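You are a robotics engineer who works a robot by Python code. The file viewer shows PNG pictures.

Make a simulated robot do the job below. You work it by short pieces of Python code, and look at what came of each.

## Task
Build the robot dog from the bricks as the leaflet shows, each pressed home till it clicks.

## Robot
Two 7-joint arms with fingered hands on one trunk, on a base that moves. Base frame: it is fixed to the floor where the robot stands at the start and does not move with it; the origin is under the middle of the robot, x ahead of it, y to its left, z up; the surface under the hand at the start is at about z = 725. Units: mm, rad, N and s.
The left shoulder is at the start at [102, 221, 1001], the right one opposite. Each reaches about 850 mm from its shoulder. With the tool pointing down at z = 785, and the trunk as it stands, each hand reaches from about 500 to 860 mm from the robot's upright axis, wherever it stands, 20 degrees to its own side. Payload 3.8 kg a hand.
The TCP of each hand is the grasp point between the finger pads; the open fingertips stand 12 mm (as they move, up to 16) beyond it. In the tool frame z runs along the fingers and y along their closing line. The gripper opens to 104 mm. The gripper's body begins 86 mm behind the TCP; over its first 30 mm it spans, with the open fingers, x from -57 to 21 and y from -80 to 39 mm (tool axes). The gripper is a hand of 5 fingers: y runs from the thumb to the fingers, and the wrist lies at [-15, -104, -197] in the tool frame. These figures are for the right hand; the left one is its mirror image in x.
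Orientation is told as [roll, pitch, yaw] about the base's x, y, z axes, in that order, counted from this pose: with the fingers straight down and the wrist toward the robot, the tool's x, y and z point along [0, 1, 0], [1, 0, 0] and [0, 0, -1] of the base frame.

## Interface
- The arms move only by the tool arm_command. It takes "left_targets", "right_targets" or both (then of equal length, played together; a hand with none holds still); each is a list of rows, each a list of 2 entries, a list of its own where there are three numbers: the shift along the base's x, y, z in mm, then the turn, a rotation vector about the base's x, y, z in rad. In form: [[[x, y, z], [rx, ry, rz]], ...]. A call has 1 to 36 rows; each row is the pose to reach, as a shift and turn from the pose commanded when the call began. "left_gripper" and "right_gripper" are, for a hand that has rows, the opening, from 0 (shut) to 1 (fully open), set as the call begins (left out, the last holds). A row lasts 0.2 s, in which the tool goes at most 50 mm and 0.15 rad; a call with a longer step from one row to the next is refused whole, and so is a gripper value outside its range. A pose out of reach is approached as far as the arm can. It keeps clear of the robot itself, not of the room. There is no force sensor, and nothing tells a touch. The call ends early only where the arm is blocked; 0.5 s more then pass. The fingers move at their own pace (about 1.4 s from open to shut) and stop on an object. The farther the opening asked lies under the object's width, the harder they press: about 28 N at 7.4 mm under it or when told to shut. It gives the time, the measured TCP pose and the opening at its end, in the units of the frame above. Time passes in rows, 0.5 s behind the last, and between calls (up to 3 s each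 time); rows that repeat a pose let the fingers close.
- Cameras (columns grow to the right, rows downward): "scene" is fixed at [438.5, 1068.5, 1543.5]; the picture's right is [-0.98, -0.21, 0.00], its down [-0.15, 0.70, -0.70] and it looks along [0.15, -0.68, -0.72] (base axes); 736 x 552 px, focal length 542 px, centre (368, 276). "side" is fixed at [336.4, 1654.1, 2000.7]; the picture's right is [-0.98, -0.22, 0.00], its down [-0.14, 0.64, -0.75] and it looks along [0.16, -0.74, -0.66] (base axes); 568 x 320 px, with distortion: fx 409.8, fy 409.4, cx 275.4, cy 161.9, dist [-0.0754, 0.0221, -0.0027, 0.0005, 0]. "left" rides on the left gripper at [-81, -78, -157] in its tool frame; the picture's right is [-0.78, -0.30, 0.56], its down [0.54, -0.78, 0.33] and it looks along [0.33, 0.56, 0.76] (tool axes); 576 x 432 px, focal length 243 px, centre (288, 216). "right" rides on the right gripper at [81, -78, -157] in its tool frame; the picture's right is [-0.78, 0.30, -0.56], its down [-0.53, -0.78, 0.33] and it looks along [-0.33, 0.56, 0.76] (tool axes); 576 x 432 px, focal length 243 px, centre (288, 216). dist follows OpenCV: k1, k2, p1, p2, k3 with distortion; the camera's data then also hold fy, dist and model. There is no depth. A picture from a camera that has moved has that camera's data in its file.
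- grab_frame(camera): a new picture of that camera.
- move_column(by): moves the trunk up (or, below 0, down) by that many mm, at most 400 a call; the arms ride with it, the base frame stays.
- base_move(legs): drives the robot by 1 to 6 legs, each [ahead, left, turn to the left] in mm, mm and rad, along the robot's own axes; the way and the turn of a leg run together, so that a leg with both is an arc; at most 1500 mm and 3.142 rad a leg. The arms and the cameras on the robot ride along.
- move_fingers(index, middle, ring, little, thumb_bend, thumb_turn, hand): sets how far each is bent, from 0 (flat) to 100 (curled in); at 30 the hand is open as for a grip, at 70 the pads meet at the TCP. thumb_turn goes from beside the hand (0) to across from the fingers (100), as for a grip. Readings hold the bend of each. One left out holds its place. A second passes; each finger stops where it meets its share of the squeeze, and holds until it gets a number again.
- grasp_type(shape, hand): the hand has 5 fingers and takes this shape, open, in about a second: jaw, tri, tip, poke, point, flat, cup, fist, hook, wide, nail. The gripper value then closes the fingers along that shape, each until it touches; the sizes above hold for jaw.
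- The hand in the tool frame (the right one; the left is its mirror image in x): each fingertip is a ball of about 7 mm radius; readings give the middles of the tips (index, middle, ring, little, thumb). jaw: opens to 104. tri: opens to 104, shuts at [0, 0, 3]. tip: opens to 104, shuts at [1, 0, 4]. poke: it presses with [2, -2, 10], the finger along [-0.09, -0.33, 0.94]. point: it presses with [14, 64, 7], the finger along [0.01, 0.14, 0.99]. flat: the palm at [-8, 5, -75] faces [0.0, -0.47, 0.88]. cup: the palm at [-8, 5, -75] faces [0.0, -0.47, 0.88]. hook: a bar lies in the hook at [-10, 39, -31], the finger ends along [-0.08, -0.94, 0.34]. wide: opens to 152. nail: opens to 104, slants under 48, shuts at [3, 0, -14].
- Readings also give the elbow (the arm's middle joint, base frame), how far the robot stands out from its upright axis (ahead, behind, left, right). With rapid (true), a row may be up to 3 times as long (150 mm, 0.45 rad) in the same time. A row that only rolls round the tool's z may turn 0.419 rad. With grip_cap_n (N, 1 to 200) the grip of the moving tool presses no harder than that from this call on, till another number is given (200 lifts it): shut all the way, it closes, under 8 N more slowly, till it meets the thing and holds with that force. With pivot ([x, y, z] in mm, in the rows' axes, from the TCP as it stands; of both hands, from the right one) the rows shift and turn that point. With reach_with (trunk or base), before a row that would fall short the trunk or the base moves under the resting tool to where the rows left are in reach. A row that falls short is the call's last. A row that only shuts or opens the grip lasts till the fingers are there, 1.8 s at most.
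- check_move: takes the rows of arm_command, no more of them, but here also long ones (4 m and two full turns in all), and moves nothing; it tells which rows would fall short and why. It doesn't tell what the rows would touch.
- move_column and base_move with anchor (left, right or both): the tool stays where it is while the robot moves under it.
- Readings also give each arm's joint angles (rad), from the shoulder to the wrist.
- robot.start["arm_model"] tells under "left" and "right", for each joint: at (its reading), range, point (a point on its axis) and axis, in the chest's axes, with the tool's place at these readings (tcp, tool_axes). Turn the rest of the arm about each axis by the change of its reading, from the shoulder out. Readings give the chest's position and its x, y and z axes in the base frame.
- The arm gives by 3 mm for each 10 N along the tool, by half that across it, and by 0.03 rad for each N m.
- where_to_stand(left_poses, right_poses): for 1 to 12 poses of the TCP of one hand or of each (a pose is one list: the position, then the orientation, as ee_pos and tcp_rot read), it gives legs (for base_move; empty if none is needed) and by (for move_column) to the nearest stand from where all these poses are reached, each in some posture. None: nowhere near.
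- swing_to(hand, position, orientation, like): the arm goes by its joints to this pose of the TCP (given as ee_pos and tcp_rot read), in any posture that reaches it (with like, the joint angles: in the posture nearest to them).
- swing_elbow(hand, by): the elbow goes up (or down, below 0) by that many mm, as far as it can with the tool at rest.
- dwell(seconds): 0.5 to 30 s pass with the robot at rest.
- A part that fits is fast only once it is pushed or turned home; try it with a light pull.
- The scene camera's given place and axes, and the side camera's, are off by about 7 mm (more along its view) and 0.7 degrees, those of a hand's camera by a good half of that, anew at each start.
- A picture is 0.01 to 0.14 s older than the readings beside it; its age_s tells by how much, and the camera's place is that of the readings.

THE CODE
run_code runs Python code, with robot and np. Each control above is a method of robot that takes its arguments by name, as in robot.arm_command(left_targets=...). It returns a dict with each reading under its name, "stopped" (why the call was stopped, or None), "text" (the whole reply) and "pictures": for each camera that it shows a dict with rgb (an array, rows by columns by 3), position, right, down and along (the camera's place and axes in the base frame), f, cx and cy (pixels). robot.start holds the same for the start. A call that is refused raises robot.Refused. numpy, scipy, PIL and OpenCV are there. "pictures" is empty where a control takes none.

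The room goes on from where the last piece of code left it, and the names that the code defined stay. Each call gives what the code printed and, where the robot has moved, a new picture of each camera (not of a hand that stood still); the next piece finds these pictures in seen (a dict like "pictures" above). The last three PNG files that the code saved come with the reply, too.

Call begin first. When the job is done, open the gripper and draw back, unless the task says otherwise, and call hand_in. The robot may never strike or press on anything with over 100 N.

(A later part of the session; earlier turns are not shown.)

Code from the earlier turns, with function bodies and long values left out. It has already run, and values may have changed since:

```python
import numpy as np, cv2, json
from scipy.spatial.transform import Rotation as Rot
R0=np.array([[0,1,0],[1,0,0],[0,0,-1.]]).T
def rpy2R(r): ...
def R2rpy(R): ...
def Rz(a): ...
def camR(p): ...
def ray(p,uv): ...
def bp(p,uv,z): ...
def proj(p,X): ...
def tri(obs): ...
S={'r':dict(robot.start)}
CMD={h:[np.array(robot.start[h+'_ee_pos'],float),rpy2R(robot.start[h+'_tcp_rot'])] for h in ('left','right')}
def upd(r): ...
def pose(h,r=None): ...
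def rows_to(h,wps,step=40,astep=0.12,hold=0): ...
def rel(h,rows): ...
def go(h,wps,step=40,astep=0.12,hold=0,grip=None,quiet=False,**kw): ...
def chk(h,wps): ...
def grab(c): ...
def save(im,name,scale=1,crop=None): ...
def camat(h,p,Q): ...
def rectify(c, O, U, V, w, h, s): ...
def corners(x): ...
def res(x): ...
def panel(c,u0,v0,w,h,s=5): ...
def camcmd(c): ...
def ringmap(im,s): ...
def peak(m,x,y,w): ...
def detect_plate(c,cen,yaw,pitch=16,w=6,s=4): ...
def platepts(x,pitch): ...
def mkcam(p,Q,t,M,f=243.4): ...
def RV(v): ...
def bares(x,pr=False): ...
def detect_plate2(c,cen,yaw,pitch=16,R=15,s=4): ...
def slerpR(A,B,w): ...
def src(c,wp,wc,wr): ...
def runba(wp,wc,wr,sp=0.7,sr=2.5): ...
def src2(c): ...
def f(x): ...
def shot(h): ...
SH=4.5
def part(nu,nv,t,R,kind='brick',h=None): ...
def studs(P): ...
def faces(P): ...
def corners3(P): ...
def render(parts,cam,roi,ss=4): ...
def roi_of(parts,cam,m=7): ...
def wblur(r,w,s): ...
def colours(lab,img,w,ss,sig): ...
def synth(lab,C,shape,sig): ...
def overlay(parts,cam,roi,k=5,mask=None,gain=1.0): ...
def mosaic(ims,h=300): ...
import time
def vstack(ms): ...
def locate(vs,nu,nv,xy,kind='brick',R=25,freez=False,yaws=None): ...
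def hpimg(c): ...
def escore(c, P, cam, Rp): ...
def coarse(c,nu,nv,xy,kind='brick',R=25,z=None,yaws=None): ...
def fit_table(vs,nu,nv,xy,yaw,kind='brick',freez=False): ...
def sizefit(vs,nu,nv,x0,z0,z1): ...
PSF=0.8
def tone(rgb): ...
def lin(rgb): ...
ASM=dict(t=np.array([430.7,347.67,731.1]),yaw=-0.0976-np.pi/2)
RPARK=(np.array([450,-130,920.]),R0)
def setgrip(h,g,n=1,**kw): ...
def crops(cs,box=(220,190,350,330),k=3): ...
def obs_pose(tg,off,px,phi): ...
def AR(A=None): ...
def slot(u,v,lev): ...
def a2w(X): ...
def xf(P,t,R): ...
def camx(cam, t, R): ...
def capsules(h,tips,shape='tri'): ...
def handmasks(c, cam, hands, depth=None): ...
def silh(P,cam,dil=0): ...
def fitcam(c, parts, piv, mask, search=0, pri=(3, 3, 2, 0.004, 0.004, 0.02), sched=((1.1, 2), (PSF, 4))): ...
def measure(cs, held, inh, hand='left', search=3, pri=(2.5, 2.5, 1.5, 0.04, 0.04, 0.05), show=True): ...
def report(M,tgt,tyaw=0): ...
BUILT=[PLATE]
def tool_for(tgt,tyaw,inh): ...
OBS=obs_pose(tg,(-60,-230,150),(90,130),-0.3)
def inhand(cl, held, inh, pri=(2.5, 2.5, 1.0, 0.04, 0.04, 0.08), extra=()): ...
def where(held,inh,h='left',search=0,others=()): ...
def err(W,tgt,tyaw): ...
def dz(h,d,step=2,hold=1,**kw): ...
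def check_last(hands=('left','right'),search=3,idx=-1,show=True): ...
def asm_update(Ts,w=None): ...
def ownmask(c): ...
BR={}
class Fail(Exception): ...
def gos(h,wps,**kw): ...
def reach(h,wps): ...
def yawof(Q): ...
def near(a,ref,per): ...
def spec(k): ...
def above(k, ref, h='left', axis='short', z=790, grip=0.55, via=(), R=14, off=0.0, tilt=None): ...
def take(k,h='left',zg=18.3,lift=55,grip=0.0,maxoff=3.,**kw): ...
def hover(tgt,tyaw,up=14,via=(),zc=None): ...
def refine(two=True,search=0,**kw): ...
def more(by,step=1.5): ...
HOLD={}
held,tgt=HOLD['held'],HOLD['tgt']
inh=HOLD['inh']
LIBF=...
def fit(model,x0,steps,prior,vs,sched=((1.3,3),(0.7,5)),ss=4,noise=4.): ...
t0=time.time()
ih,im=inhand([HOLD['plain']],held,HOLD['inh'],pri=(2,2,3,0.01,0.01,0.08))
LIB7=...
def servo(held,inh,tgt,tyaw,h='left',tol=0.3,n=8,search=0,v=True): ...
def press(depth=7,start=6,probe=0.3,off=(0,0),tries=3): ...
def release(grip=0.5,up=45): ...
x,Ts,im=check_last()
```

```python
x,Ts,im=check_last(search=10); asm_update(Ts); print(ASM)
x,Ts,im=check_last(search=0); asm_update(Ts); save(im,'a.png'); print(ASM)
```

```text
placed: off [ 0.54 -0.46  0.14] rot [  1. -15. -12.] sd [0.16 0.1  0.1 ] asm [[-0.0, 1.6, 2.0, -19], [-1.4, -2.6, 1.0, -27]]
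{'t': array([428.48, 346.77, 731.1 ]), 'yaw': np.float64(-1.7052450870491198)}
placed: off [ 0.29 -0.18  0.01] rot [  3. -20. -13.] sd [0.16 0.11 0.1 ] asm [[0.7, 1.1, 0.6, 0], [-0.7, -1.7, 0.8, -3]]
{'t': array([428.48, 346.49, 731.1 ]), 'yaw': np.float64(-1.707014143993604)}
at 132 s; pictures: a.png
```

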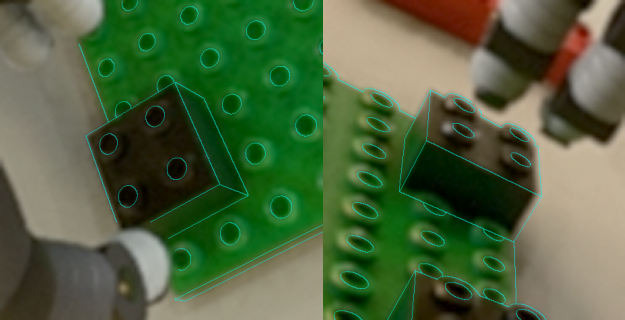

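```python
LIB8=r'''
def where(held,inh,h='left',search=0,others=()):
    c=shot(h); p,Q=c['tp']; Bw=dict(held,t=p+Q@inh[0],R=Q@inh[1],ord=1); piv=AR().T@(Bw['t']-ASM['t']); piv[2]=min(piv[2],max(P['t'][2]+P['h'] for P in BUILT))
    fr,al=handmasks(c,c['cam'],[(h,c['tp'],c['tips'])]+[(o,CMD[o],np.array(S['r'][o+'_fingertips'])) for o in CMD if o!=h])
    m=~(cv2.dilate(al.astype(np.uint8),np.ones((3,3),np.uint8))>0)&~silh([Bw],c['cam'],4)
    for k in range(3):
        (t,R),v=fitcam(c,BUILT,piv,m,search if k==0 else (8 if (k==1 and v['e']>1.25*HOLD.get('eref',99)) else 0))
        mv=np.linalg.norm((t+R@piv-a2w(piv))[:2])+60*abs(Rot.from_matrix(R@AR().T).as_rotvec()[2]); asm_update([(t,R)])
        if mv<1.3 and v['e']<1.25*HOLD.get('eref',99): break
    HOLD['eref']=v['e']
    return dict(t=R.T@(Bw['t']-t),R=R.T@Bw['R'],T=(t,R),c=c,e=v['e'],cam=camx(c['cam'],t,R),m=m)
def obs_out():
    if np.linalg.norm(CMD['right'][0]-RPARK[0])>5:
        p,Q=CMD['right']; gos('right',[(p+[0,-15,50],Q),([480,60,max(900,p[2]+50)],Rz(0.5)@R0),RPARK])
def obs_in(O=None):
    O=O or OBS
    if np.linalg.norm(CMD['right'][0]-RPARK[0])<5: gos('right',[([480,60,max(900,O[0][2]+50)],Rz(0.5)@R0),(O[0]+[0,-15,50],O[1]),O],hold=2)
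    elif np.linalg.norm(CMD['right'][0]-O[0])>1: gos('right',[O],hold=2)
def finish(grip=0.5,up=45):
    release(grip,up); x,Ts,im=check_last(search=8); asm_update(Ts); HOLD.pop('eref',None); return im
'''
exec(LIB8)
obs_out()
m=above('blk22a',-0.6)
im1=take('blk22a')
hover(slot(7.5,0.5,0),0); obs_in()
im=refine(search=8); save(vstack([im1,im]),'a.png')
```

```text
blk22a seen [655.07 156.27   1.05] moved [ 1.15 -0.13] [4.5]
before closing [-1.43  1.19 18.39] yaw -0.006 [2.0]
closed 21.1 [-9.5, 17.1, 4.7] [7.9, 19.1, 4.1] [0.5, -21.1, 3.1]
in hand [ 0.47 -1.2  17.57] rot mrad [ 4.  1. 30.] sd [0.25 0.28 0.59] [13. 13.  9.] e [1.1]
brick-target [ 1.07 -0.03 14.49] rot mrad [12. -7.  2.] sd [0.13 0.14 0.26] dx [ 0.04 -0.13 -0.  ] e [2.0, 3.3, 1.0, 3.0, 4.2] asm [[0.1, 0.8, 0.6, 3], [-0.3, -2.3, 1.8, -1]]
inh [ 0.47 -1.2  17.57] -> [ 0.52 -1.15 17.58]
at 152 s; pictures: scene, left, side, a.png
```

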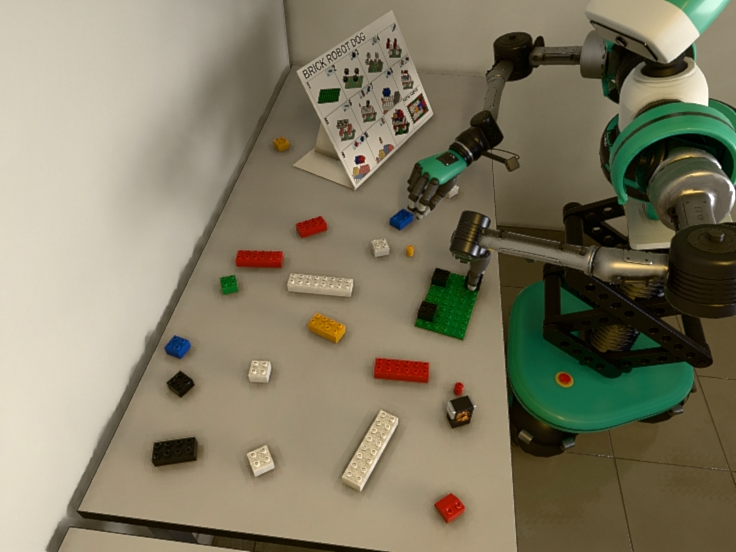

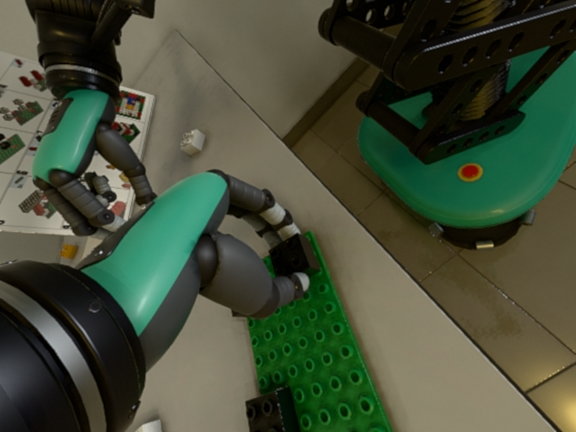

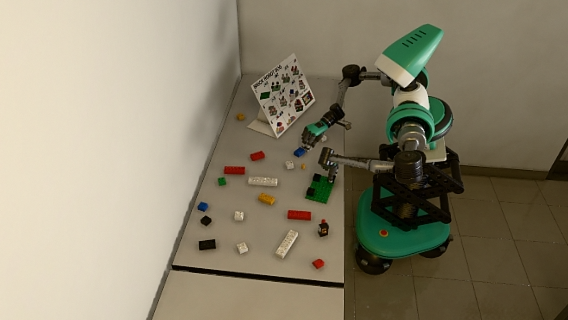

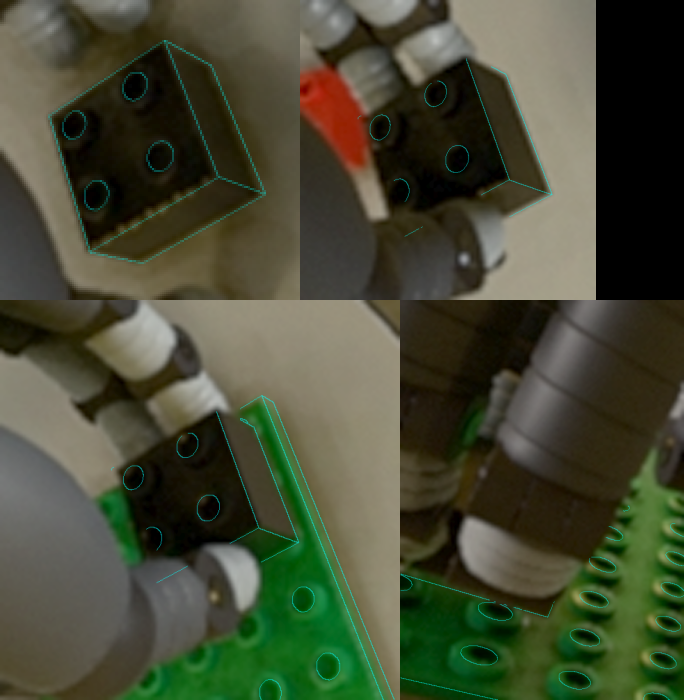

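```python
d=press(depth=6)
print(S['r']['left_fingertips'])
if d[2]<1.0: save(finish(),'a.png')
```

```text
servo (0.1 0.4 -0.4|3 -6 3) (0.1 0.5 -0.4|3 0 5) (-0.2 3.8 0.2|1 -5 5) (-0.4 0.3 0.5|-1 -7 10) (-0.5 0.4 -0.6|-1 -5 12) (-0.3 -1.0 -0.2|-5 -2 -1) (0.3 0.5 -0.2|-3 -2 -2) (0.7 0.4 -0.1|-7 -5 -2)
cmd:actual 4.1:3.2 2.2:2.7 0.3:1.5 | last [0.29 0.81 1.51] [-4. -2. -8.]
cmd:actual -1.3:0.8 -2.9:0.2 -4.4:0.4 -6.0:-0.6 | last [ 0.38  2.86 -0.64] [-4. -2. -8.]
[[-8.9, 18.1, 4.0], [9.2, 18.1, 3.8], [25.2, -3.6, -64.8], [36.4, -6.1, -70.8], [0.2, -22.1, 2.7]]
placed: off [ 0.35 -0.17  0.35] rot [-2. 13. 11.] sd [0.25 0.22 0.23] asm [[7.9, -1.3, 0.5, -9], [3.2, -8.6, 4.4, -15]]
at 165 s; pictures: scene, left, side, a.png
```

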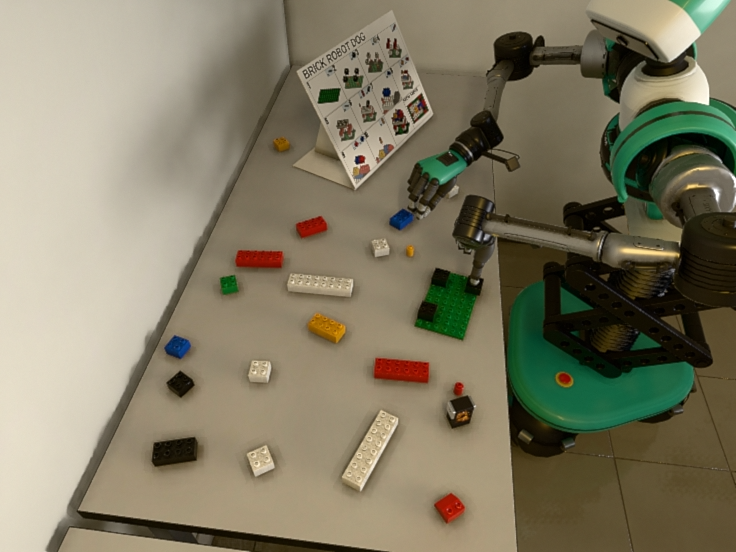

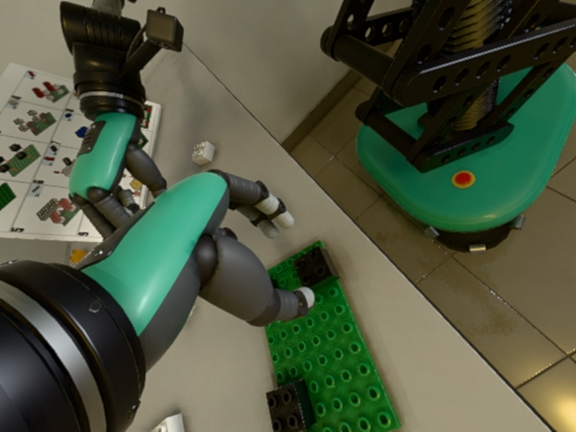

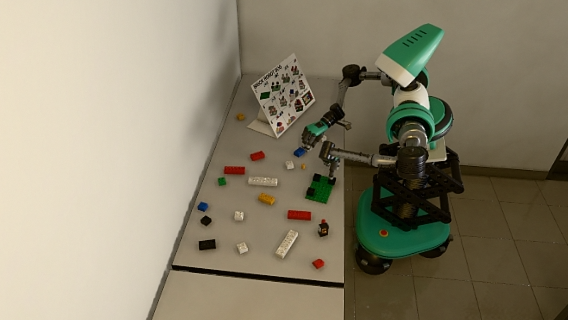

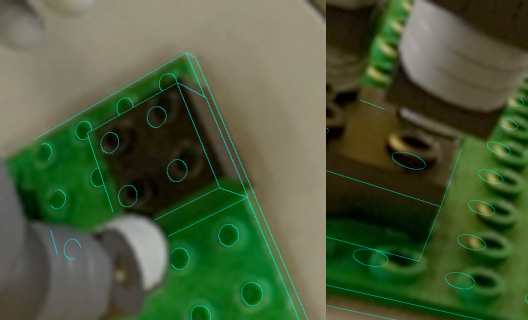

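```python
LIB9=r'''
def ringmap2(im,s):
    g=np.log(im.astype(np.float32).max(2)+12); g=np.clip(g-cv2.GaussianBlur(g,(0,0),4*s),-0.5,0.3)
    rr=np.hypot(*np.meshgrid(np.arange(-6*s,6*s+1),np.arange(-6*s,6*s+1)))/s
    d=(rr<2.6).astype(np.float32); g2=((rr>3.1)&(rr<4.6)).astype(np.float32)
    return np.clip(cv2.filter2D(g,-1,g2/g2.sum()-d/d.sum()),-0.1,0.3)
def gridsearch(c,parts,mask,R=11,dyaw=0.12,top=1):
    s=2; cam=camx(c['cam'],ASM['t'],AR()); lab=render(parts,cam,(0,0,576,432),1); lev={}
    for i,P in enumerate(parts):
        st=studs(P)@P['R'].T+P['t']+[0,0,SH]; u=proj(cam,st).astype(int)
        for X,(a,b) in zip(st,u):
            if 2<a<573 and 2<b<429 and (lab[b,a]-1)//10==i and (lab[b,a]-1)%10>=7: lev.setdefault(round(X[2],1),[]).append(X[:2])
    maps={}
    for z in lev:
        O=[-115,-85,z]; m=rectify(dict(cam,rgb=mask.astype(np.uint8)*255),O,[1,0,0],[0,1,0],230,170,s)
        m=cv2.erode((m>200).astype(np.uint8),np.ones((9,9),np.uint8))
        maps[z]=cv2.GaussianBlur(ringmap2(rectify(cam,O,[1,0,0],[0,1,0],230,170,s),s)*m,(0,0),1)
    ys=np.arange(-dyaw,dyaw+1e-6,0.01); n=R*s; acc=np.zeros((len(ys),2*n+1,2*n+1))
    for k,a in enumerate(ys):
        Rm=Rz(a)[:2,:2]
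        for z,L_ in lev.items():
            for x,y in np.round((np.array(L_)@Rm.T+[115,85])*s).astype(int): acc[k]+=maps[z][y-n:y+n+1,x-n:x+n+1]
    out=[]
    for q in range(top):
        k,j,i=np.unravel_index(acc.argmax(),acc.shape); out.append((np.array([(i-n)/s,(j-n)/s,0]),ys[k],acc[k,j,i])); acc[:,max(0,j-12):j+13,max(0,i-12):i+13]=-9
    return out
def fitcam(c,parts,piv,mask,search=0,pri=(3,3,1.5,0.004,0.004,0.03),sched=((1.3,3),(PSF,6))):
    t0,Ra0=ASM['t'].copy(),AR(); starts=[(t0,Ra0)]
    if search>3:
        g=gridsearch(c,parts,mask,R=int(search),top=3); starts=[(t0+Ra0@d,Rz(a)@Ra0) for d,a,sc in g if sc>0.75*g[0][2]]
    best=None
    for t0,Ra in starts:
        pw=t0+Ra@piv
        def T(x):
            R=RV(x[3:])@Ra; return pw+x[:3]-R@piv,R
        cam0=camx(c['cam'],*T(np.zeros(6)))
        V=[dict(img=c['rgb'],roi=roi_of(parts,cam0,5),mask=mask)]
        x,sd=fit(lambda x:[(parts,camx(c['cam'],*T(x)))],np.zeros(6),[.4,.4,.4,.006,.006,.006],pri,V,sched=sched,ss=3)
        if best is None or V[0]['e']<best[1]['e']: best=(T(x),V[0])
    return best
def look(hands=('left','right'),search=11,upd_=True):
    cs=[shot(h) for h in hands]; hs=[(c['hand'],c['tp'],c['tips']) for c in cs]; Ts=[]; ims=[]
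    for c in cs:
        fr,al=handmasks(c,c['cam'],hs); m=~(cv2.dilate(al.astype(np.uint8),np.ones((3,3),np.uint8))>0)
        T,v=fitcam(c,BUILT,np.zeros(3),m,search); Ts.append(T); cam=camx(c['cam'],*T)
        print(c['hand'],'asm',T[0],'yaw %.3f'%Rot.from_matrix(T[1]).as_euler('xyz')[2],'e %.1f'%v['e']); ims.append(overlay(BUILT,cam,roi_of(BUILT,cam,10),3,m))
    if upd_: asm_update(Ts)
    return mosaic(ims,450)
'''
exec(LIB9)
print(ASM); save(look(),'a.png')
```

```text
{'t': array([426.7 , 343.03, 731.1 ]), 'yaw': np.float64(-1.7154744478837243)}
left asm [428.32 346.88 732.65] yaw -1.710 e 3.5
right asm [428.01 338.5  732.99] yaw -1.696 e 4.7
at 165 s; pictures: a.png
```

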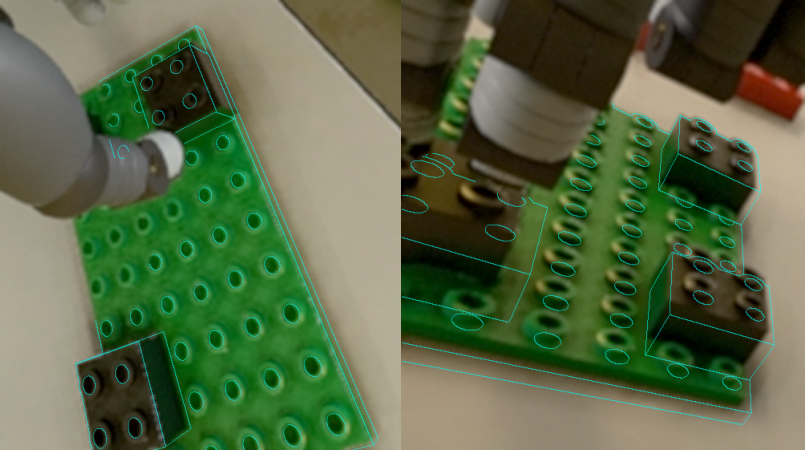

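```python
ASM.update(t=np.array([428.32,346.88,731.1]),yaw=-1.710)
p,Q=CMD['left']; gos('left',[(p+[25,20,25],Q)],hold=2)
def check_last(hands=('left','right'),search=8,idx=-1,show=True):
    P=BUILT[idx]; others=[B for B in BUILT if B is not P]
    cs=[shot(h) for h in hands]; hs=[(c['hand'],c['tp'],c['tips']) for c in cs]; cams=[];ms=[];Ts=[];es=[]
    for i,c in enumerate(cs):
        fr,al=handmasks(c,c['cam'],hs); m=~(cv2.dilate(al.astype(np.uint8),np.ones((3,3),np.uint8))>0)
        T,v=fitcam(c,others,P['t'].copy(),m&~silh([xf(P,ASM['t'],AR())],c['cam'],4),search if i==0 else 0,sched=((2,2),(1.3,3),(PSF,6))); Ts.append(T); cams.append(camx(c['cam'],*T)); ms.append(m); es.append(round(v['e'],1))
        if i==0: asm_update([T])
    B=lambda x:dict(P,t=P['t']+x[:3],R=RV(x[3:])@P['R'])
    V=[dict(img=c['rgb'],roi=roi_of([P],cam,6),mask=m) for c,cam,m in zip(cs,cams,ms)]
    x,sd=fit(lambda x:[(others+[B(x)],cam) for cam in cams],np.zeros(6),[.4,.4,.4,.02,.02,.02],[.5,.5,3,.03,.03,.02],V,sched=((1.3,3),(PSF,5)))
    print('placed: off',x[:3],'rot',(x[3:]*1000).round(),'sd',sd[:3],'e',es,'ASM',ASM['t'][:2],round(ASM['yaw'],3),[(T[0]-ASM['t']).round(1).tolist() for T in Ts])
    im=mosaic([overlay(BUILT,cam,roi_of([P],cam,22),5,m) for cam,m in zip(cams,ms)],320)
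    return x,Ts,im
def finish(grip=0.5,up=60,hands=('left','right')):
    release(grip,up); x,Ts,im=check_last(hands); HOLD.pop('eref',None); return im
x,Ts,im=check_last(); save(im,'a.png'); HOLD.pop('eref',None)
```

```text
placed: off [ 0.15 -0.72  0.69] rot [-3. 31.  2.] sd [0.24 0.19 0.18] e [3.1, 7.2] ASM [428.25 347.55] -1.708 [[0.0, 0.0, 1.6], [0.5, -2.5, 0.7]]
at 166 s; pictures: scene, left, side, a.png
```

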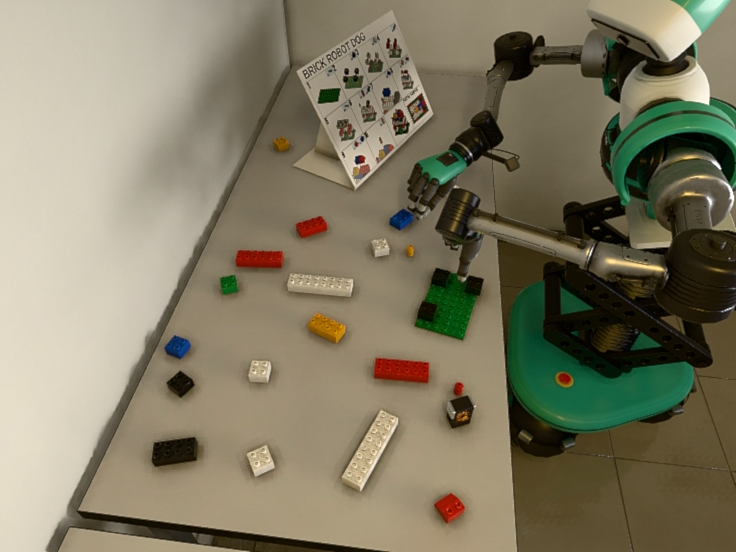

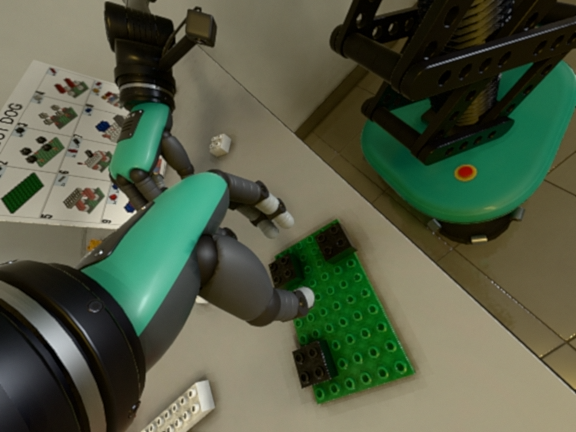

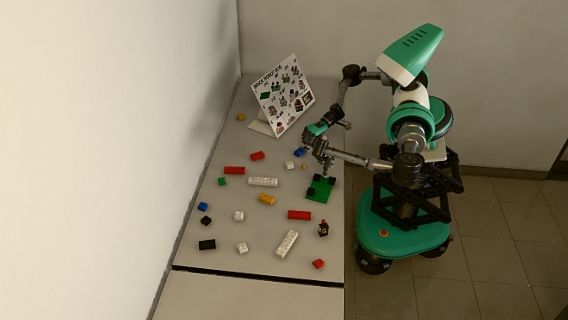

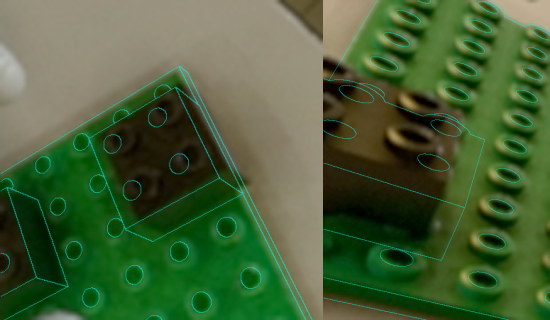

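```python
P3=BUILT.pop()
def freefit(P,hands=('left','right'),R=7,zs=(0,2.2,4.5)):
    cs=[shot(h) for h in hands]; hs=[(c['hand'],c['tp'],c['tips']) for c in cs]; cams=[];ms=[]
    for i,c in enumerate(cs):
        fr,al=handmasks(c,c['cam'],hs); m=~(cv2.dilate(al.astype(np.uint8),np.ones((3,3),np.uint8))>0)
        T,v=fitcam(c,BUILT,P['t'].copy(),m&~silh([xf(P,ASM['t'],AR())],c['cam'],9),0,sched=((2,2),(1.3,3),(PSF,6))); cams.append(camx(c['cam'],*T)); ms.append(m)
    best=None
    for z in zs:
        cc=dict(rgb=cs[0]['rgb'],cam=cams[0],mask=ms[0]); y0=Rot.from_matrix(P['R']).as_euler('xyz')[2]
        xy,yw=coarse(cc,P['nu'],P['nv'],P['t'][:2],P['kind'],R,z=P['t'][2]+z,yaws=y0+np.arange(-0.3,0.31,0.06))
        t0=np.r_[xy,P['t'][2]+z]; B=lambda x:dict(P,t=t0+x[:3],R=RV(x[3:])@Rz(yw),ord=1)
        V=[dict(img=c['rgb'],roi=roi_of([P],cam,14),mask=m) for c,cam,m in zip(cs,cams,ms)]
        x,sd=fit(lambda x:[(BUILT+[B(x)],cam) for cam in cams],np.zeros(6),[.4,.4,.4,.02,.02,.02],[3,3,3,.15,.15,.1],V,sched=((2,3),(1.3,4),(PSF,6)))
        Bf=B(x); e=sum(v['e'] for v in V); print(z,Bf['t']-P['t'],Rot.from_matrix(Bf['R']@P['R'].T).as_rotvec(),e)
        if best is None or e<best[0]: best=(e,Bf)
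    Bf=best[1]
    return Bf,mosaic([overlay(BUILT+[Bf],cam,roi_of([Bf],cam,22),5,m) for cam,m in zip(cams,ms)],400)
Bf,im=freefit(P3); save(im,'a.png')
```

```text
0 [-1.02 -4.87  1.32] [-0.08  0.08  0.03] 6.96371603012085
2.2 [-1.51 -4.99  3.09] [-0.06  0.03  0.05] 6.6366589069366455
4.5 [-1.69 -4.4   3.64] [ 0.01 -0.01  0.05] 6.4139323234558105
at 166 s; pictures: a.png
```

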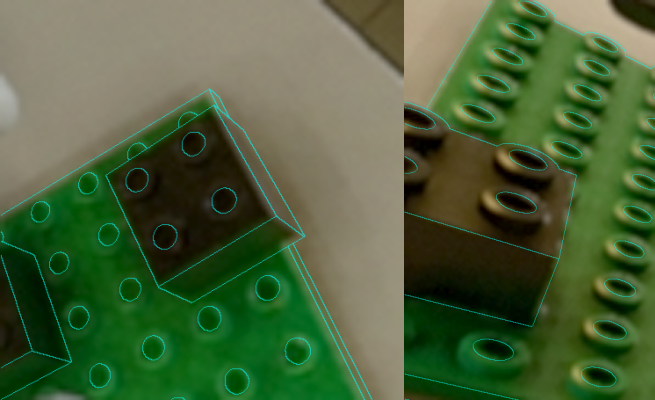

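```python
LIB10=r'''
def where(held,inh,h='left',search=0,others=()):
    c=shot(h); p,Q=c['tp']; Bw=dict(held,t=p+Q@inh[0],R=Q@inh[1],ord=1); piv=AR().T@(Bw['t']-ASM['t']); piv[2]=min(piv[2],max(P['t'][2]+P['h'] for P in BUILT))
    fr,al=handmasks(c,c['cam'],[(h,c['tp'],c['tips'])]+[(o,CMD[o],np.array(S['r'][o+'_fingertips'])) for o in CMD if o!=h])
    m=~(cv2.dilate(al.astype(np.uint8),np.ones((3,3),np.uint8))>0)&~silh([Bw],c['cam'],4)
    def mvd(t,R): return np.linalg.norm((t+R@piv-a2w(piv))[:2])+40*abs(Rot.from_matrix(R@AR().T).as_rotvec()[2])
    (t,R),v=fitcam(c,BUILT,piv,m,0)
    if mvd(t,R)>1.6 or v['e']>1.3*HOLD.get('eref',99):
        T2,v2=fitcam(c,BUILT,piv,m,7)
        if v2['e']<v['e']: (t,R),v=T2,v2
    mv=mvd(t,R); HOLD['eref']=min(v['e'],HOLD.get('eref',99)*1.1)
    if mv>1.6: print('  [plate seems moved by %.1f, e %.1f]'%(mv,v['e']))
    old=dict(ASM); asm_update([(t,R)])
    if mv<1.6: ASM['t']=(ASM['t']+old['t'])/2
    HOLD['W']=W=dict(t=R.T@(Bw['t']-t),R=R.T@Bw['R'],T=(t,R),c=c,e=v['e'],cam=camx(c['cam'],t,R),m=m,mv=mv)
    return W
def showW():
    W=HOLD['W']; B=dict(HOLD['held'],t=W['t'],R=W['R'],ord=1); return mosaic([overlay(BUILT+[B],W['cam'],roi_of(BUILT+[B],W['cam'],8),4,W['m']|silh([B],W['cam'],2))],450)
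def regrip(Bf,h='left',zg=18.3,grip0=0.55,lift=50,grip=0.0):
    tw=a2w(Bf['t']); Rw=AR()@Bf['R']; yw=Rot.from_matrix(Rw).as_euler('xyz')[2]; F=Bf['FL']
    Q=Rz(yw)@F.T; p=tw+[0,0,zg]
    gos(h,[(np.r_[p[:2],max(CMD[h][0][2],p[2]+40)],Q),(p+[0,0,25],Q)],grip=grip0,hold=2); gos(h,[(p,Q)],step=6,hold=2)
    r=setgrip(h,grip,4); print('closed',r[h+'_width'],r[h+'_fingertips'])
    r=gos(h,[(p+[0,0,lift],Q)],step=10,hold=2); c3=shot(h)
    held={k:v for k,v in Bf.items() if k!='ord'}; tp=np.array(r[h+'_fingertips']); ymid=(tp[4,1]+(tp[0,1]+tp[1,1])/2)/2 if tp[1,2]>-30 else (tp[4,1]+tp[0,1])/2
    inh,im=inhand([c3],held,(np.array([0,ymid,zg-0.7]),F.copy()),pri=(2,2,1.2,0.015,0.015,0.08))
    HOLD.clear(); HOLD.update(held=held,inh=inh,plain=c3,h=h); return im
'''
exec(LIB10)
LIB7=LIB7.replace("        rb=np.abs(rv)>rt\n","        rb=np.abs(rv)>rt\n        if i>0 and W['mv']>2.2: raise Fail('tracking jump '+' '.join(log))\n"); exec(LIB7)
Bf['t'][2]=4.2
im1=regrip(Bf)
hover(slot(7.5,0.5,0),0,up=12)
im=refine(search=0); W=where(HOLD['held'],HOLD['inh']); print(err(W,HOLD['tgt'],0),W['e']); save(vstack([mosaic([im1,im],330),showW()]),'a.png')
```

```text
closed 21.8 [[-8.8, 18.4, 3.8], [10.3, 19.3, 4.1], [24.5, -6.0, -63.5], [35.9, -7.0, -68.8], [-0.1, -21.6, 2.7]]
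in hand [ 0.91 -1.4  17.83] rot mrad [ -2.  12. -24.] sd [0.43 0.47 1.08] [14. 12. 15.] e [3.4]
brick-target [1.2  1.77 9.86] rot mrad [ 18.   8. -34.] sd [0.13 0.15 0.21] dx [ 0.8   0.75 -1.15] e [2.0, 2.6, 3.2, 3.0, 4.2] asm [[-0.3, 0.4, 1.4, -2], [0.2, -3.1, 2.3, -6]]
inh [ 0.91 -1.4  17.83] -> [ 1.91 -0.65 18.97]
(array([1.19, 2.38, 9.43]), array([ 0.02,  0.  , -0.03])) 2.8063790798187256
at 175 s; pictures: scene, left, side, a.png
```

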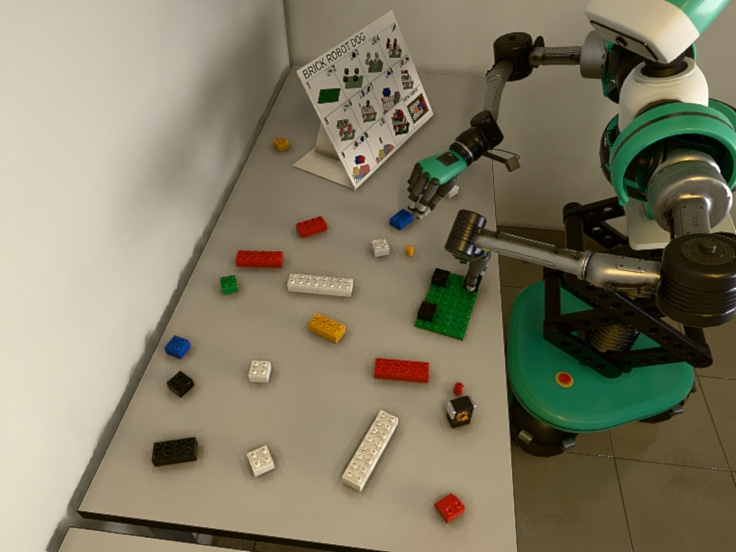

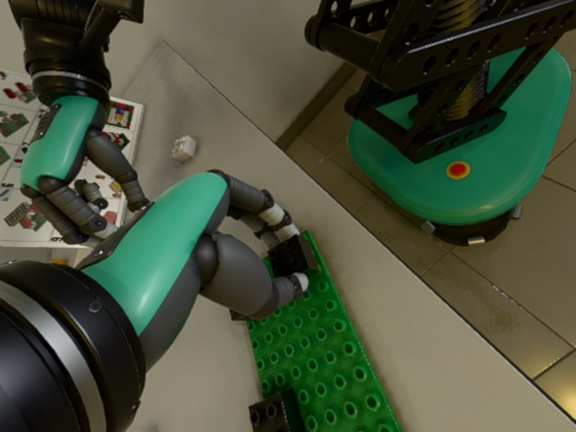

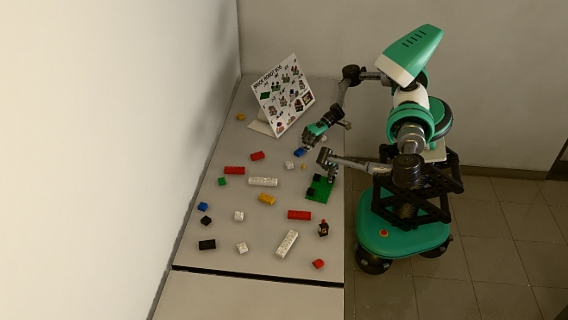

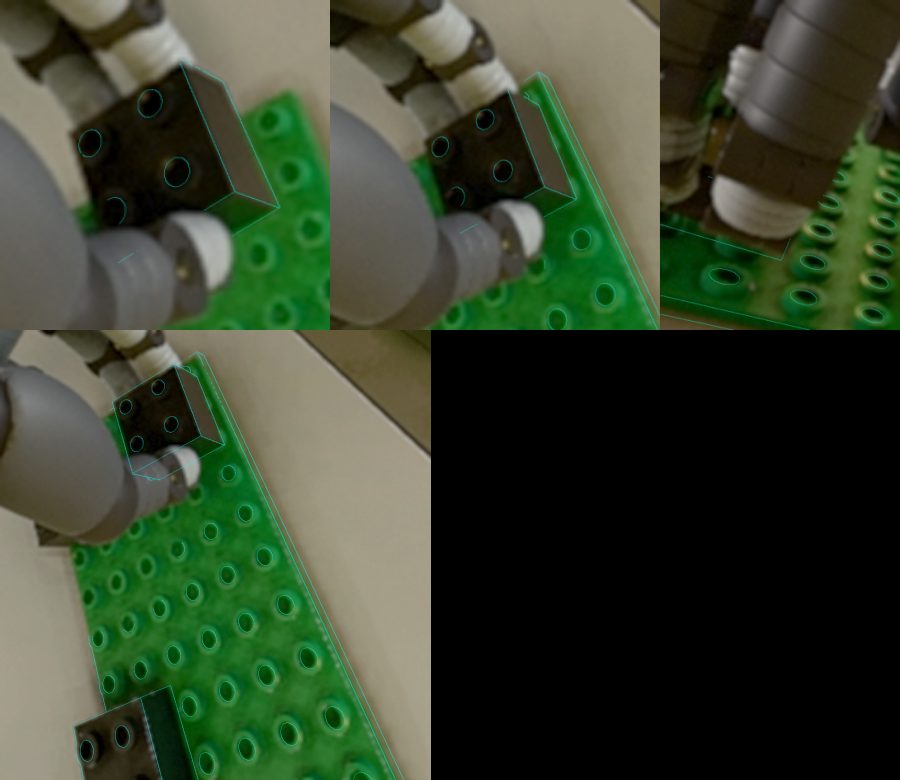

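```python
def station(p=(520,335,785),yaw=-0.8,pri=(2.5,2.5,2,0.02,0.02,0.06),zc=None):
    h=HOLD['h']; p=np.array(p,float); Q=Rz(yaw)@R0; p0,Q0=CMD[h]
    top=ASM['t'][2]+max(P['t'][2]+P['h'] for P in BUILT)+SH; zc=max(p0[2],top+45,p[2],zc or 0)
    w=[([*p0[:2],zc],Q0),([*p[:2],zc],Q),(p,Q)]; reach(h,w); gos(h,w,hold=2); obs_in()
    cs=[shot(h),shot('right')]
    M=measure(cs,HOLD['held'],HOLD['inh'],h,search=0,pri=pri); HOLD['plain']=cs[0]
    print('inh',HOLD['inh'][0],'->',M['inh'][0],'rot',(Rot.from_matrix(M['inh'][1]@HOLD['held']['FL'].T).as_rotvec()*1000).round(),'sd',M['sd'][:3],'e',M['e'],[(T[0]-ASM['t']).round(1).tolist() for T in M['T']])
    HOLD['inh']=M['inh']; HOLD['M']=M; return M['im']
HOLD['inh']=(np.array([0.9,-1.4,17.8]),HOLD['inh'][1])
im=station(); ih,im2=inhand([HOLD['plain']],HOLD['held'],HOLD['inh'],pri=(2,2,3,0.015,0.015,0.08)); save(mosaic([im,im2],400),'a.png')
```

```text
inh [ 0.9 -1.4 17.8] -> [ 1.07 -1.58 17.04] rot [-18. -16.  19.] sd [0.12 0.09 0.11] e [1.0, 6.4, 3.2, 7.5] [[0.7, -0.9, 0.5], [1.2, -1.7, 0.8]]
in hand [ 1.4  -1.17 17.91] rot mrad [-14.  -9.  18.] sd [0.45 0.52 1.16] [14. 14. 11.] e [1.0]
at 177 s; pictures: scene, left, side, a.png
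```

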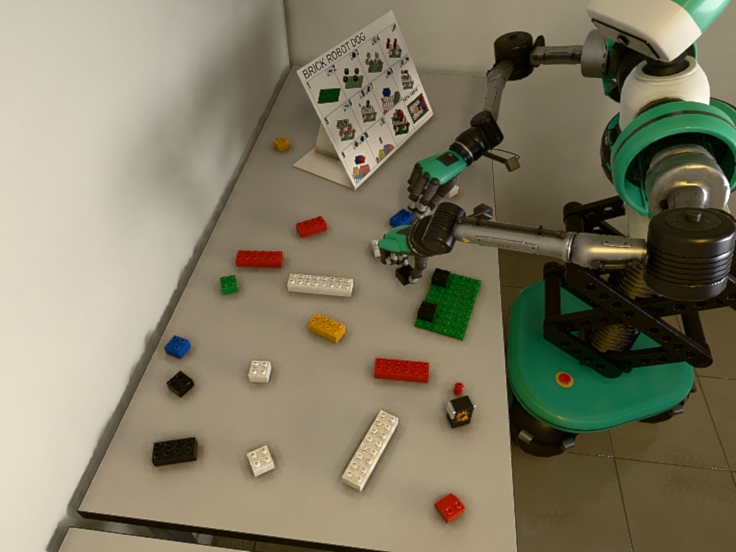

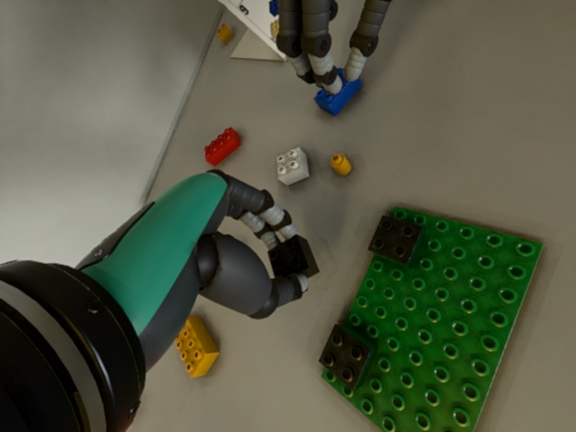

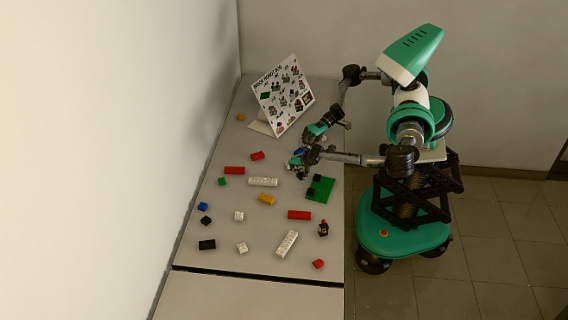

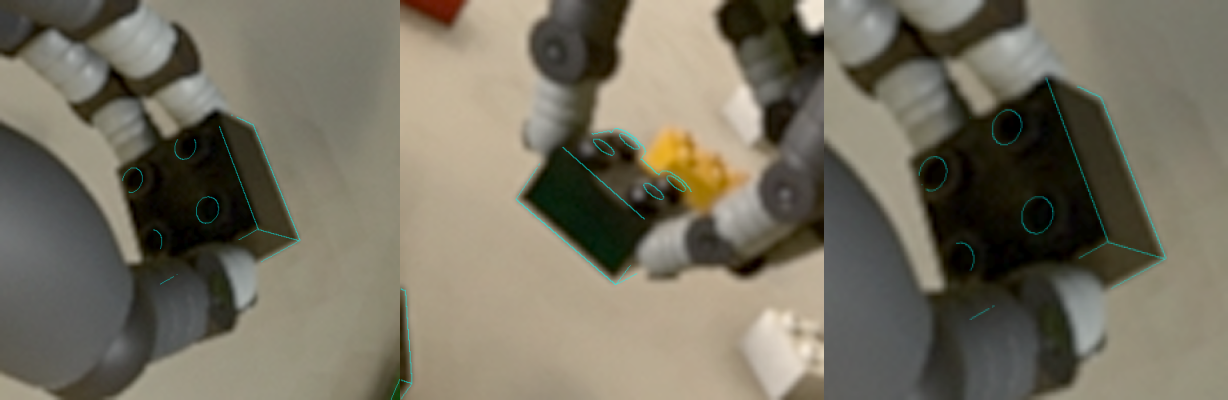

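```python
hover(slot(7.5,0.5,0),0,up=12)
d=press(depth=6)
print(S['r']['left_fingertips']); im0=showW()
if d[2]<1.0: save(mosaic([im0,finish()],350),'a.png')
else: save(im0,'a.png')
```

```text
[plate seems moved by 1.8, e 3.1]
 servo (-1.3 1.5 -2.4|3 -4 -7) (0.5 -2.3 2.6|4 1 -4) (0.0 0.7 0.1|7 -5 -9) (0.4 -0.2 1.2|3 2 -2) (0.2 0.0 -0.3|5 -2 -5)
cmd:actual 3.9:5.2 2.1:4.3 0.3:3.7 | last [ 0.32 -0.18  3.71] [  8. -10. -13.]
cmd:actual -1.3:2.6 -2.8:1.1 -4.4:1.0 -6.0:0.1 | last [0.48 1.21 0.06] [ 4. -6. -3.]
[[-9.1, 17.4, 4.2], [9.0, 18.3, 3.9], [25.6, -5.2, -66.3], [37.4, -5.6, -71.4], [0.8, -22.0, 3.2]]
placed: off [0.03 0.49 0.23] rot [-15.  -7.  -9.] sd [0.2  0.16 0.15] e [3.1, 7.3] ASM [426.02 348.25] -1.71 [[0.0, 0.0, 1.4], [0.8, -3.8, 2.3]]
at 193 s; pictures: scene, left, side, a.png
```

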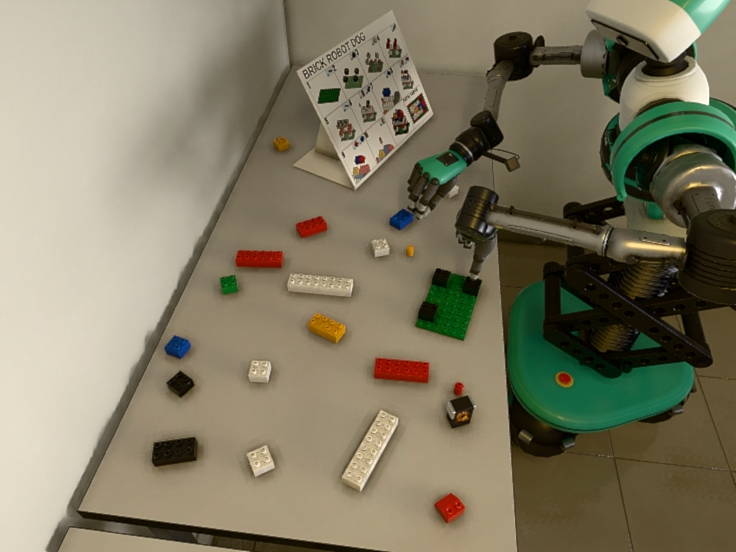

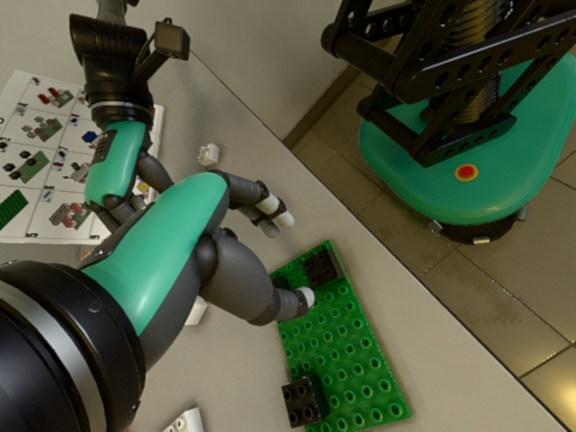

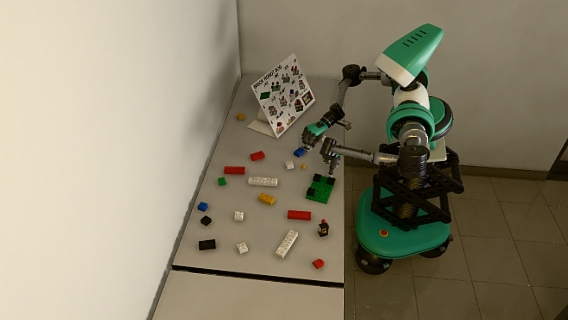

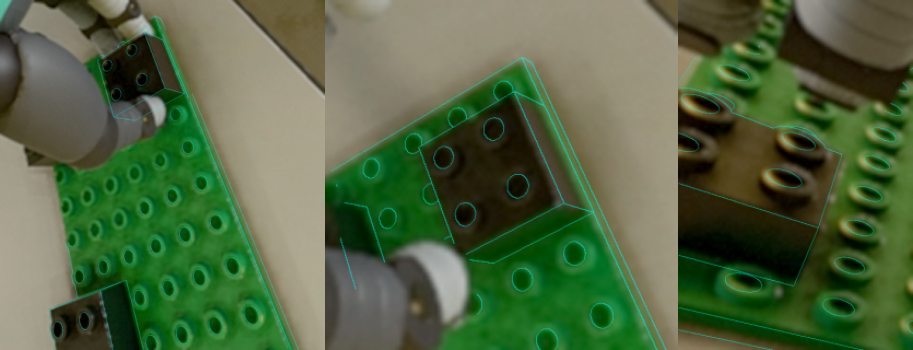

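```python
def P6(xy,z,yaw,ro=0,pi=0): return [float(xy[0]),float(xy[1]),float(z),ro,pi,float(yaw)]
print(BR['blk22b']['yaw'])
for k,yw in [('blk22b',1.13-np.pi/2),('blk22b',1.13),('blue22',-0.15),('blk24',0.41-np.pi/2),('wh22c',0.13),('wh22d',0.3),('red26a',0.19-np.pi/2),('wh28a',0.11-np.pi/2),('red24',0.7-np.pi/2),('yel22',-0.77),('wh22a',-0.6)]:
    r=robot.where_to_stand(left_poses=[P6(BR[k]['xy'],742,yw),P6(BR[k]['xy'],810,yw)]); print(k,round(yw,2),r['text'][:200])
print(r.keys())
```

```text
1.126119969008958
blk22b -0.44 legs: [[150.0, 300.0, 0.0], [0.0, 0.0, -0.262]]
by: 0.0
blk22b 1.13 legs: [[150.0, 300.0, 0.0], [0.0, 0.0, -0.262]]
by: 0.0
blue22 -0.15 legs: [[150.0, 300.0, 0.0], [0.0, 0.0, -0.262]]
by: 0.0
blk24 -1.16 legs: [[75.0, 525.0, 0.0], [0.0, 0.0, -0.524]]
by: -100.0
wh22c 0.13 legs: [[150.0, 75.0, 0.0]]
by: 0.0
wh22d 0.3 legs: [[150.0, 150.0, 0.0]]
by: 0.0
red26a -1.38 legs: [[150.0, 150.0, 0.0], [0.0, 0.0, -0.524]]
by: 0.0
wh28a -1.46 legs: [[150.0, 75.0, 0.0]]
by: 0.0
red24 -0.87 legs: [[75.0, 0.0, 0.0]]
by: -100.0
yel22 -0.77 legs: [[150.0, -225.0, 0.0], [0.0, 0.0, -0.524]]
by: -100.0
wh22a -0.6 legs: [[0.0, 0.0, -0.262]]
by: 0.0
dict_keys(['stopped', 'text', 'legs', 'by', 'pictures'])
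at 193 s; pictures: scene, side
```

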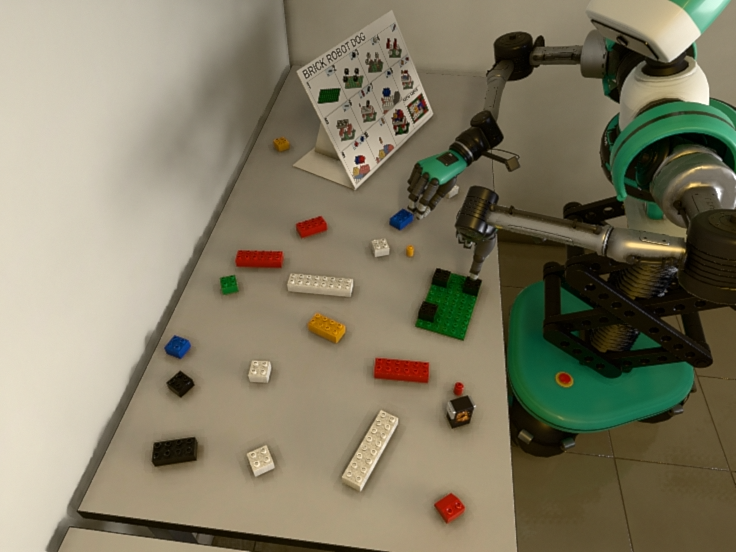

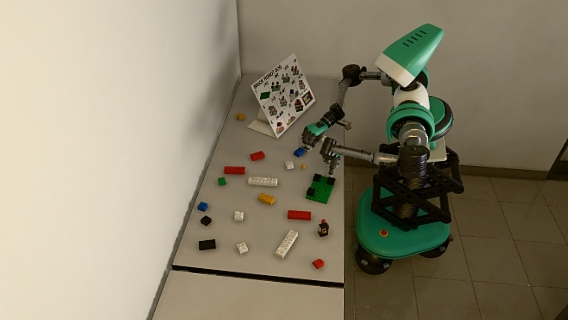

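```python
sc=grab('scene'); sd_=grab('side'); cl=shot('left')
def drawplane(c,k,crop):
    im=cv2.resize((255*(c['rgb'][crop[1]:crop[3],crop[0]:crop[2]]/255.)**0.6).astype(np.uint8),None,fx=k,fy=k,interpolation=cv2.INTER_CUBIC); return im
a=drawplane(sc,2,(480,100,736,460)); b=drawplane(sd_,4,(330,110,480,290)); c_=drawplane(cl,2,(300,0,576,360))
save(np.hstack([a,b,c_]),'a.png')
print(S['r']['text'][-330:])
print([bp(cl['cam'],u,724) for u in [(200,55),(330,195),(545,430)]])
```

```text
306.0, 944.4]
left joints allow a turn about the tool's z of: [2.269, -1.047]
trunk travel left (down, up): [-109.0, 347.0]
robot x, y, heading: [-1.8, -0.7, -0.004]
stands out: [560.0, 316.0, 578.0, 358.0]
chest position: [61.2, 0.6, 1024.3]
chest axes: [[0.9511, -0.0001, -0.3089], [0.0, 1.0, -0.0002], [0.3089, 0.0002, 0.9511]]
[array([ 389.25, -395.22,  724.  ]), array([339.37, 228.23, 724.  ]), array([321.82, 465.55, 724.  ])]
at 193 s; pictures: a.png
```

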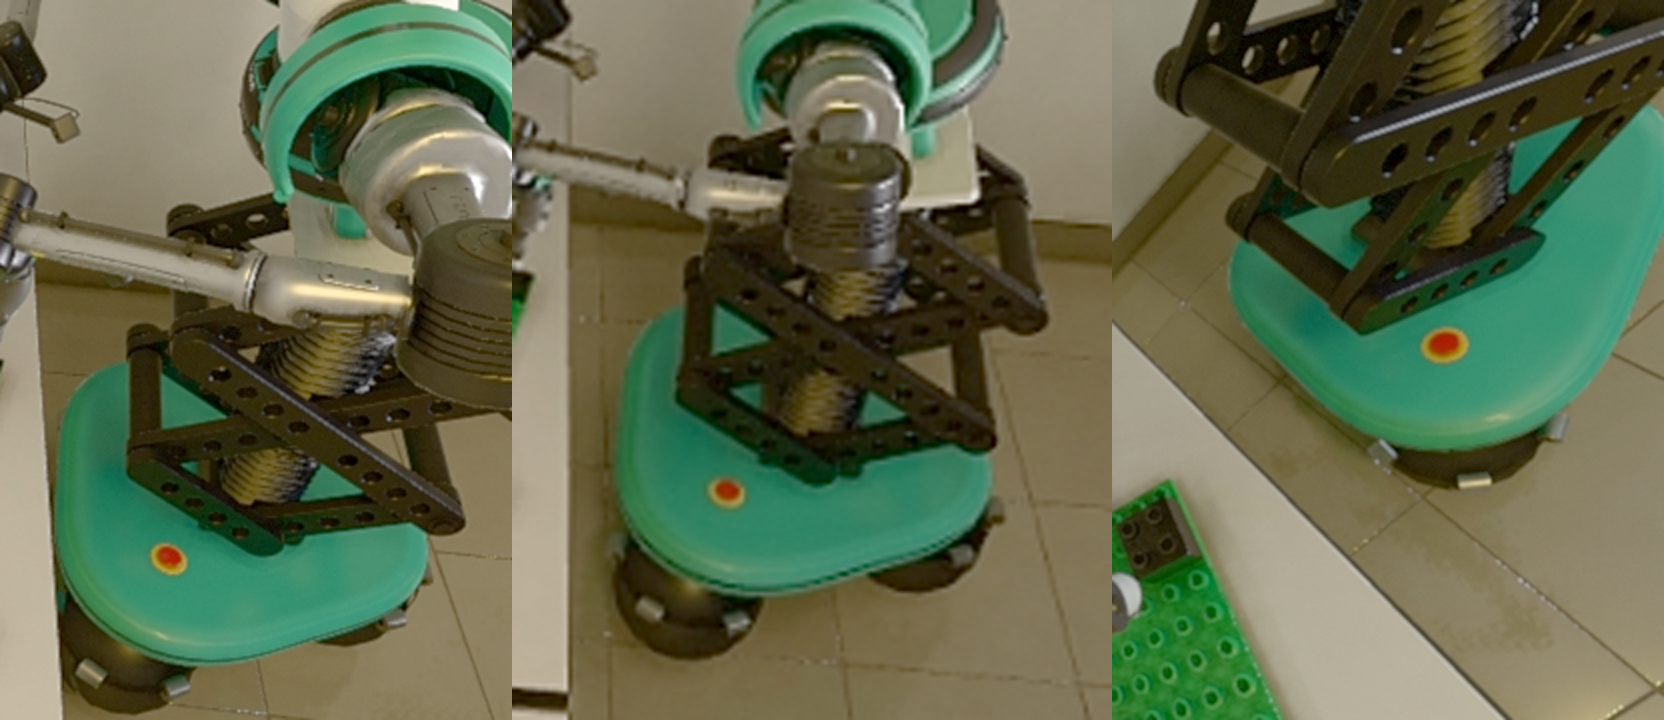

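```python
for a,b in [((572.5,272.5),(411.5,86)),((571.5,207.5),(326.5,37.5)),((550,329),(426.5,157.5)),((552,268),(361,107)),((564,379),(466,172))]:
    print(tri([(sc,a),(cl['cam'],b)]))
```

```text
[184.02 173.24 710.76]
[ 136.48 -209.21  598.98]
[178.98 157.17 501.88]
[177.44 -50.15 509.66]
[ 96.23 156.18 309.31]
at 193 s; pictures: none, as the robot has not moved
```

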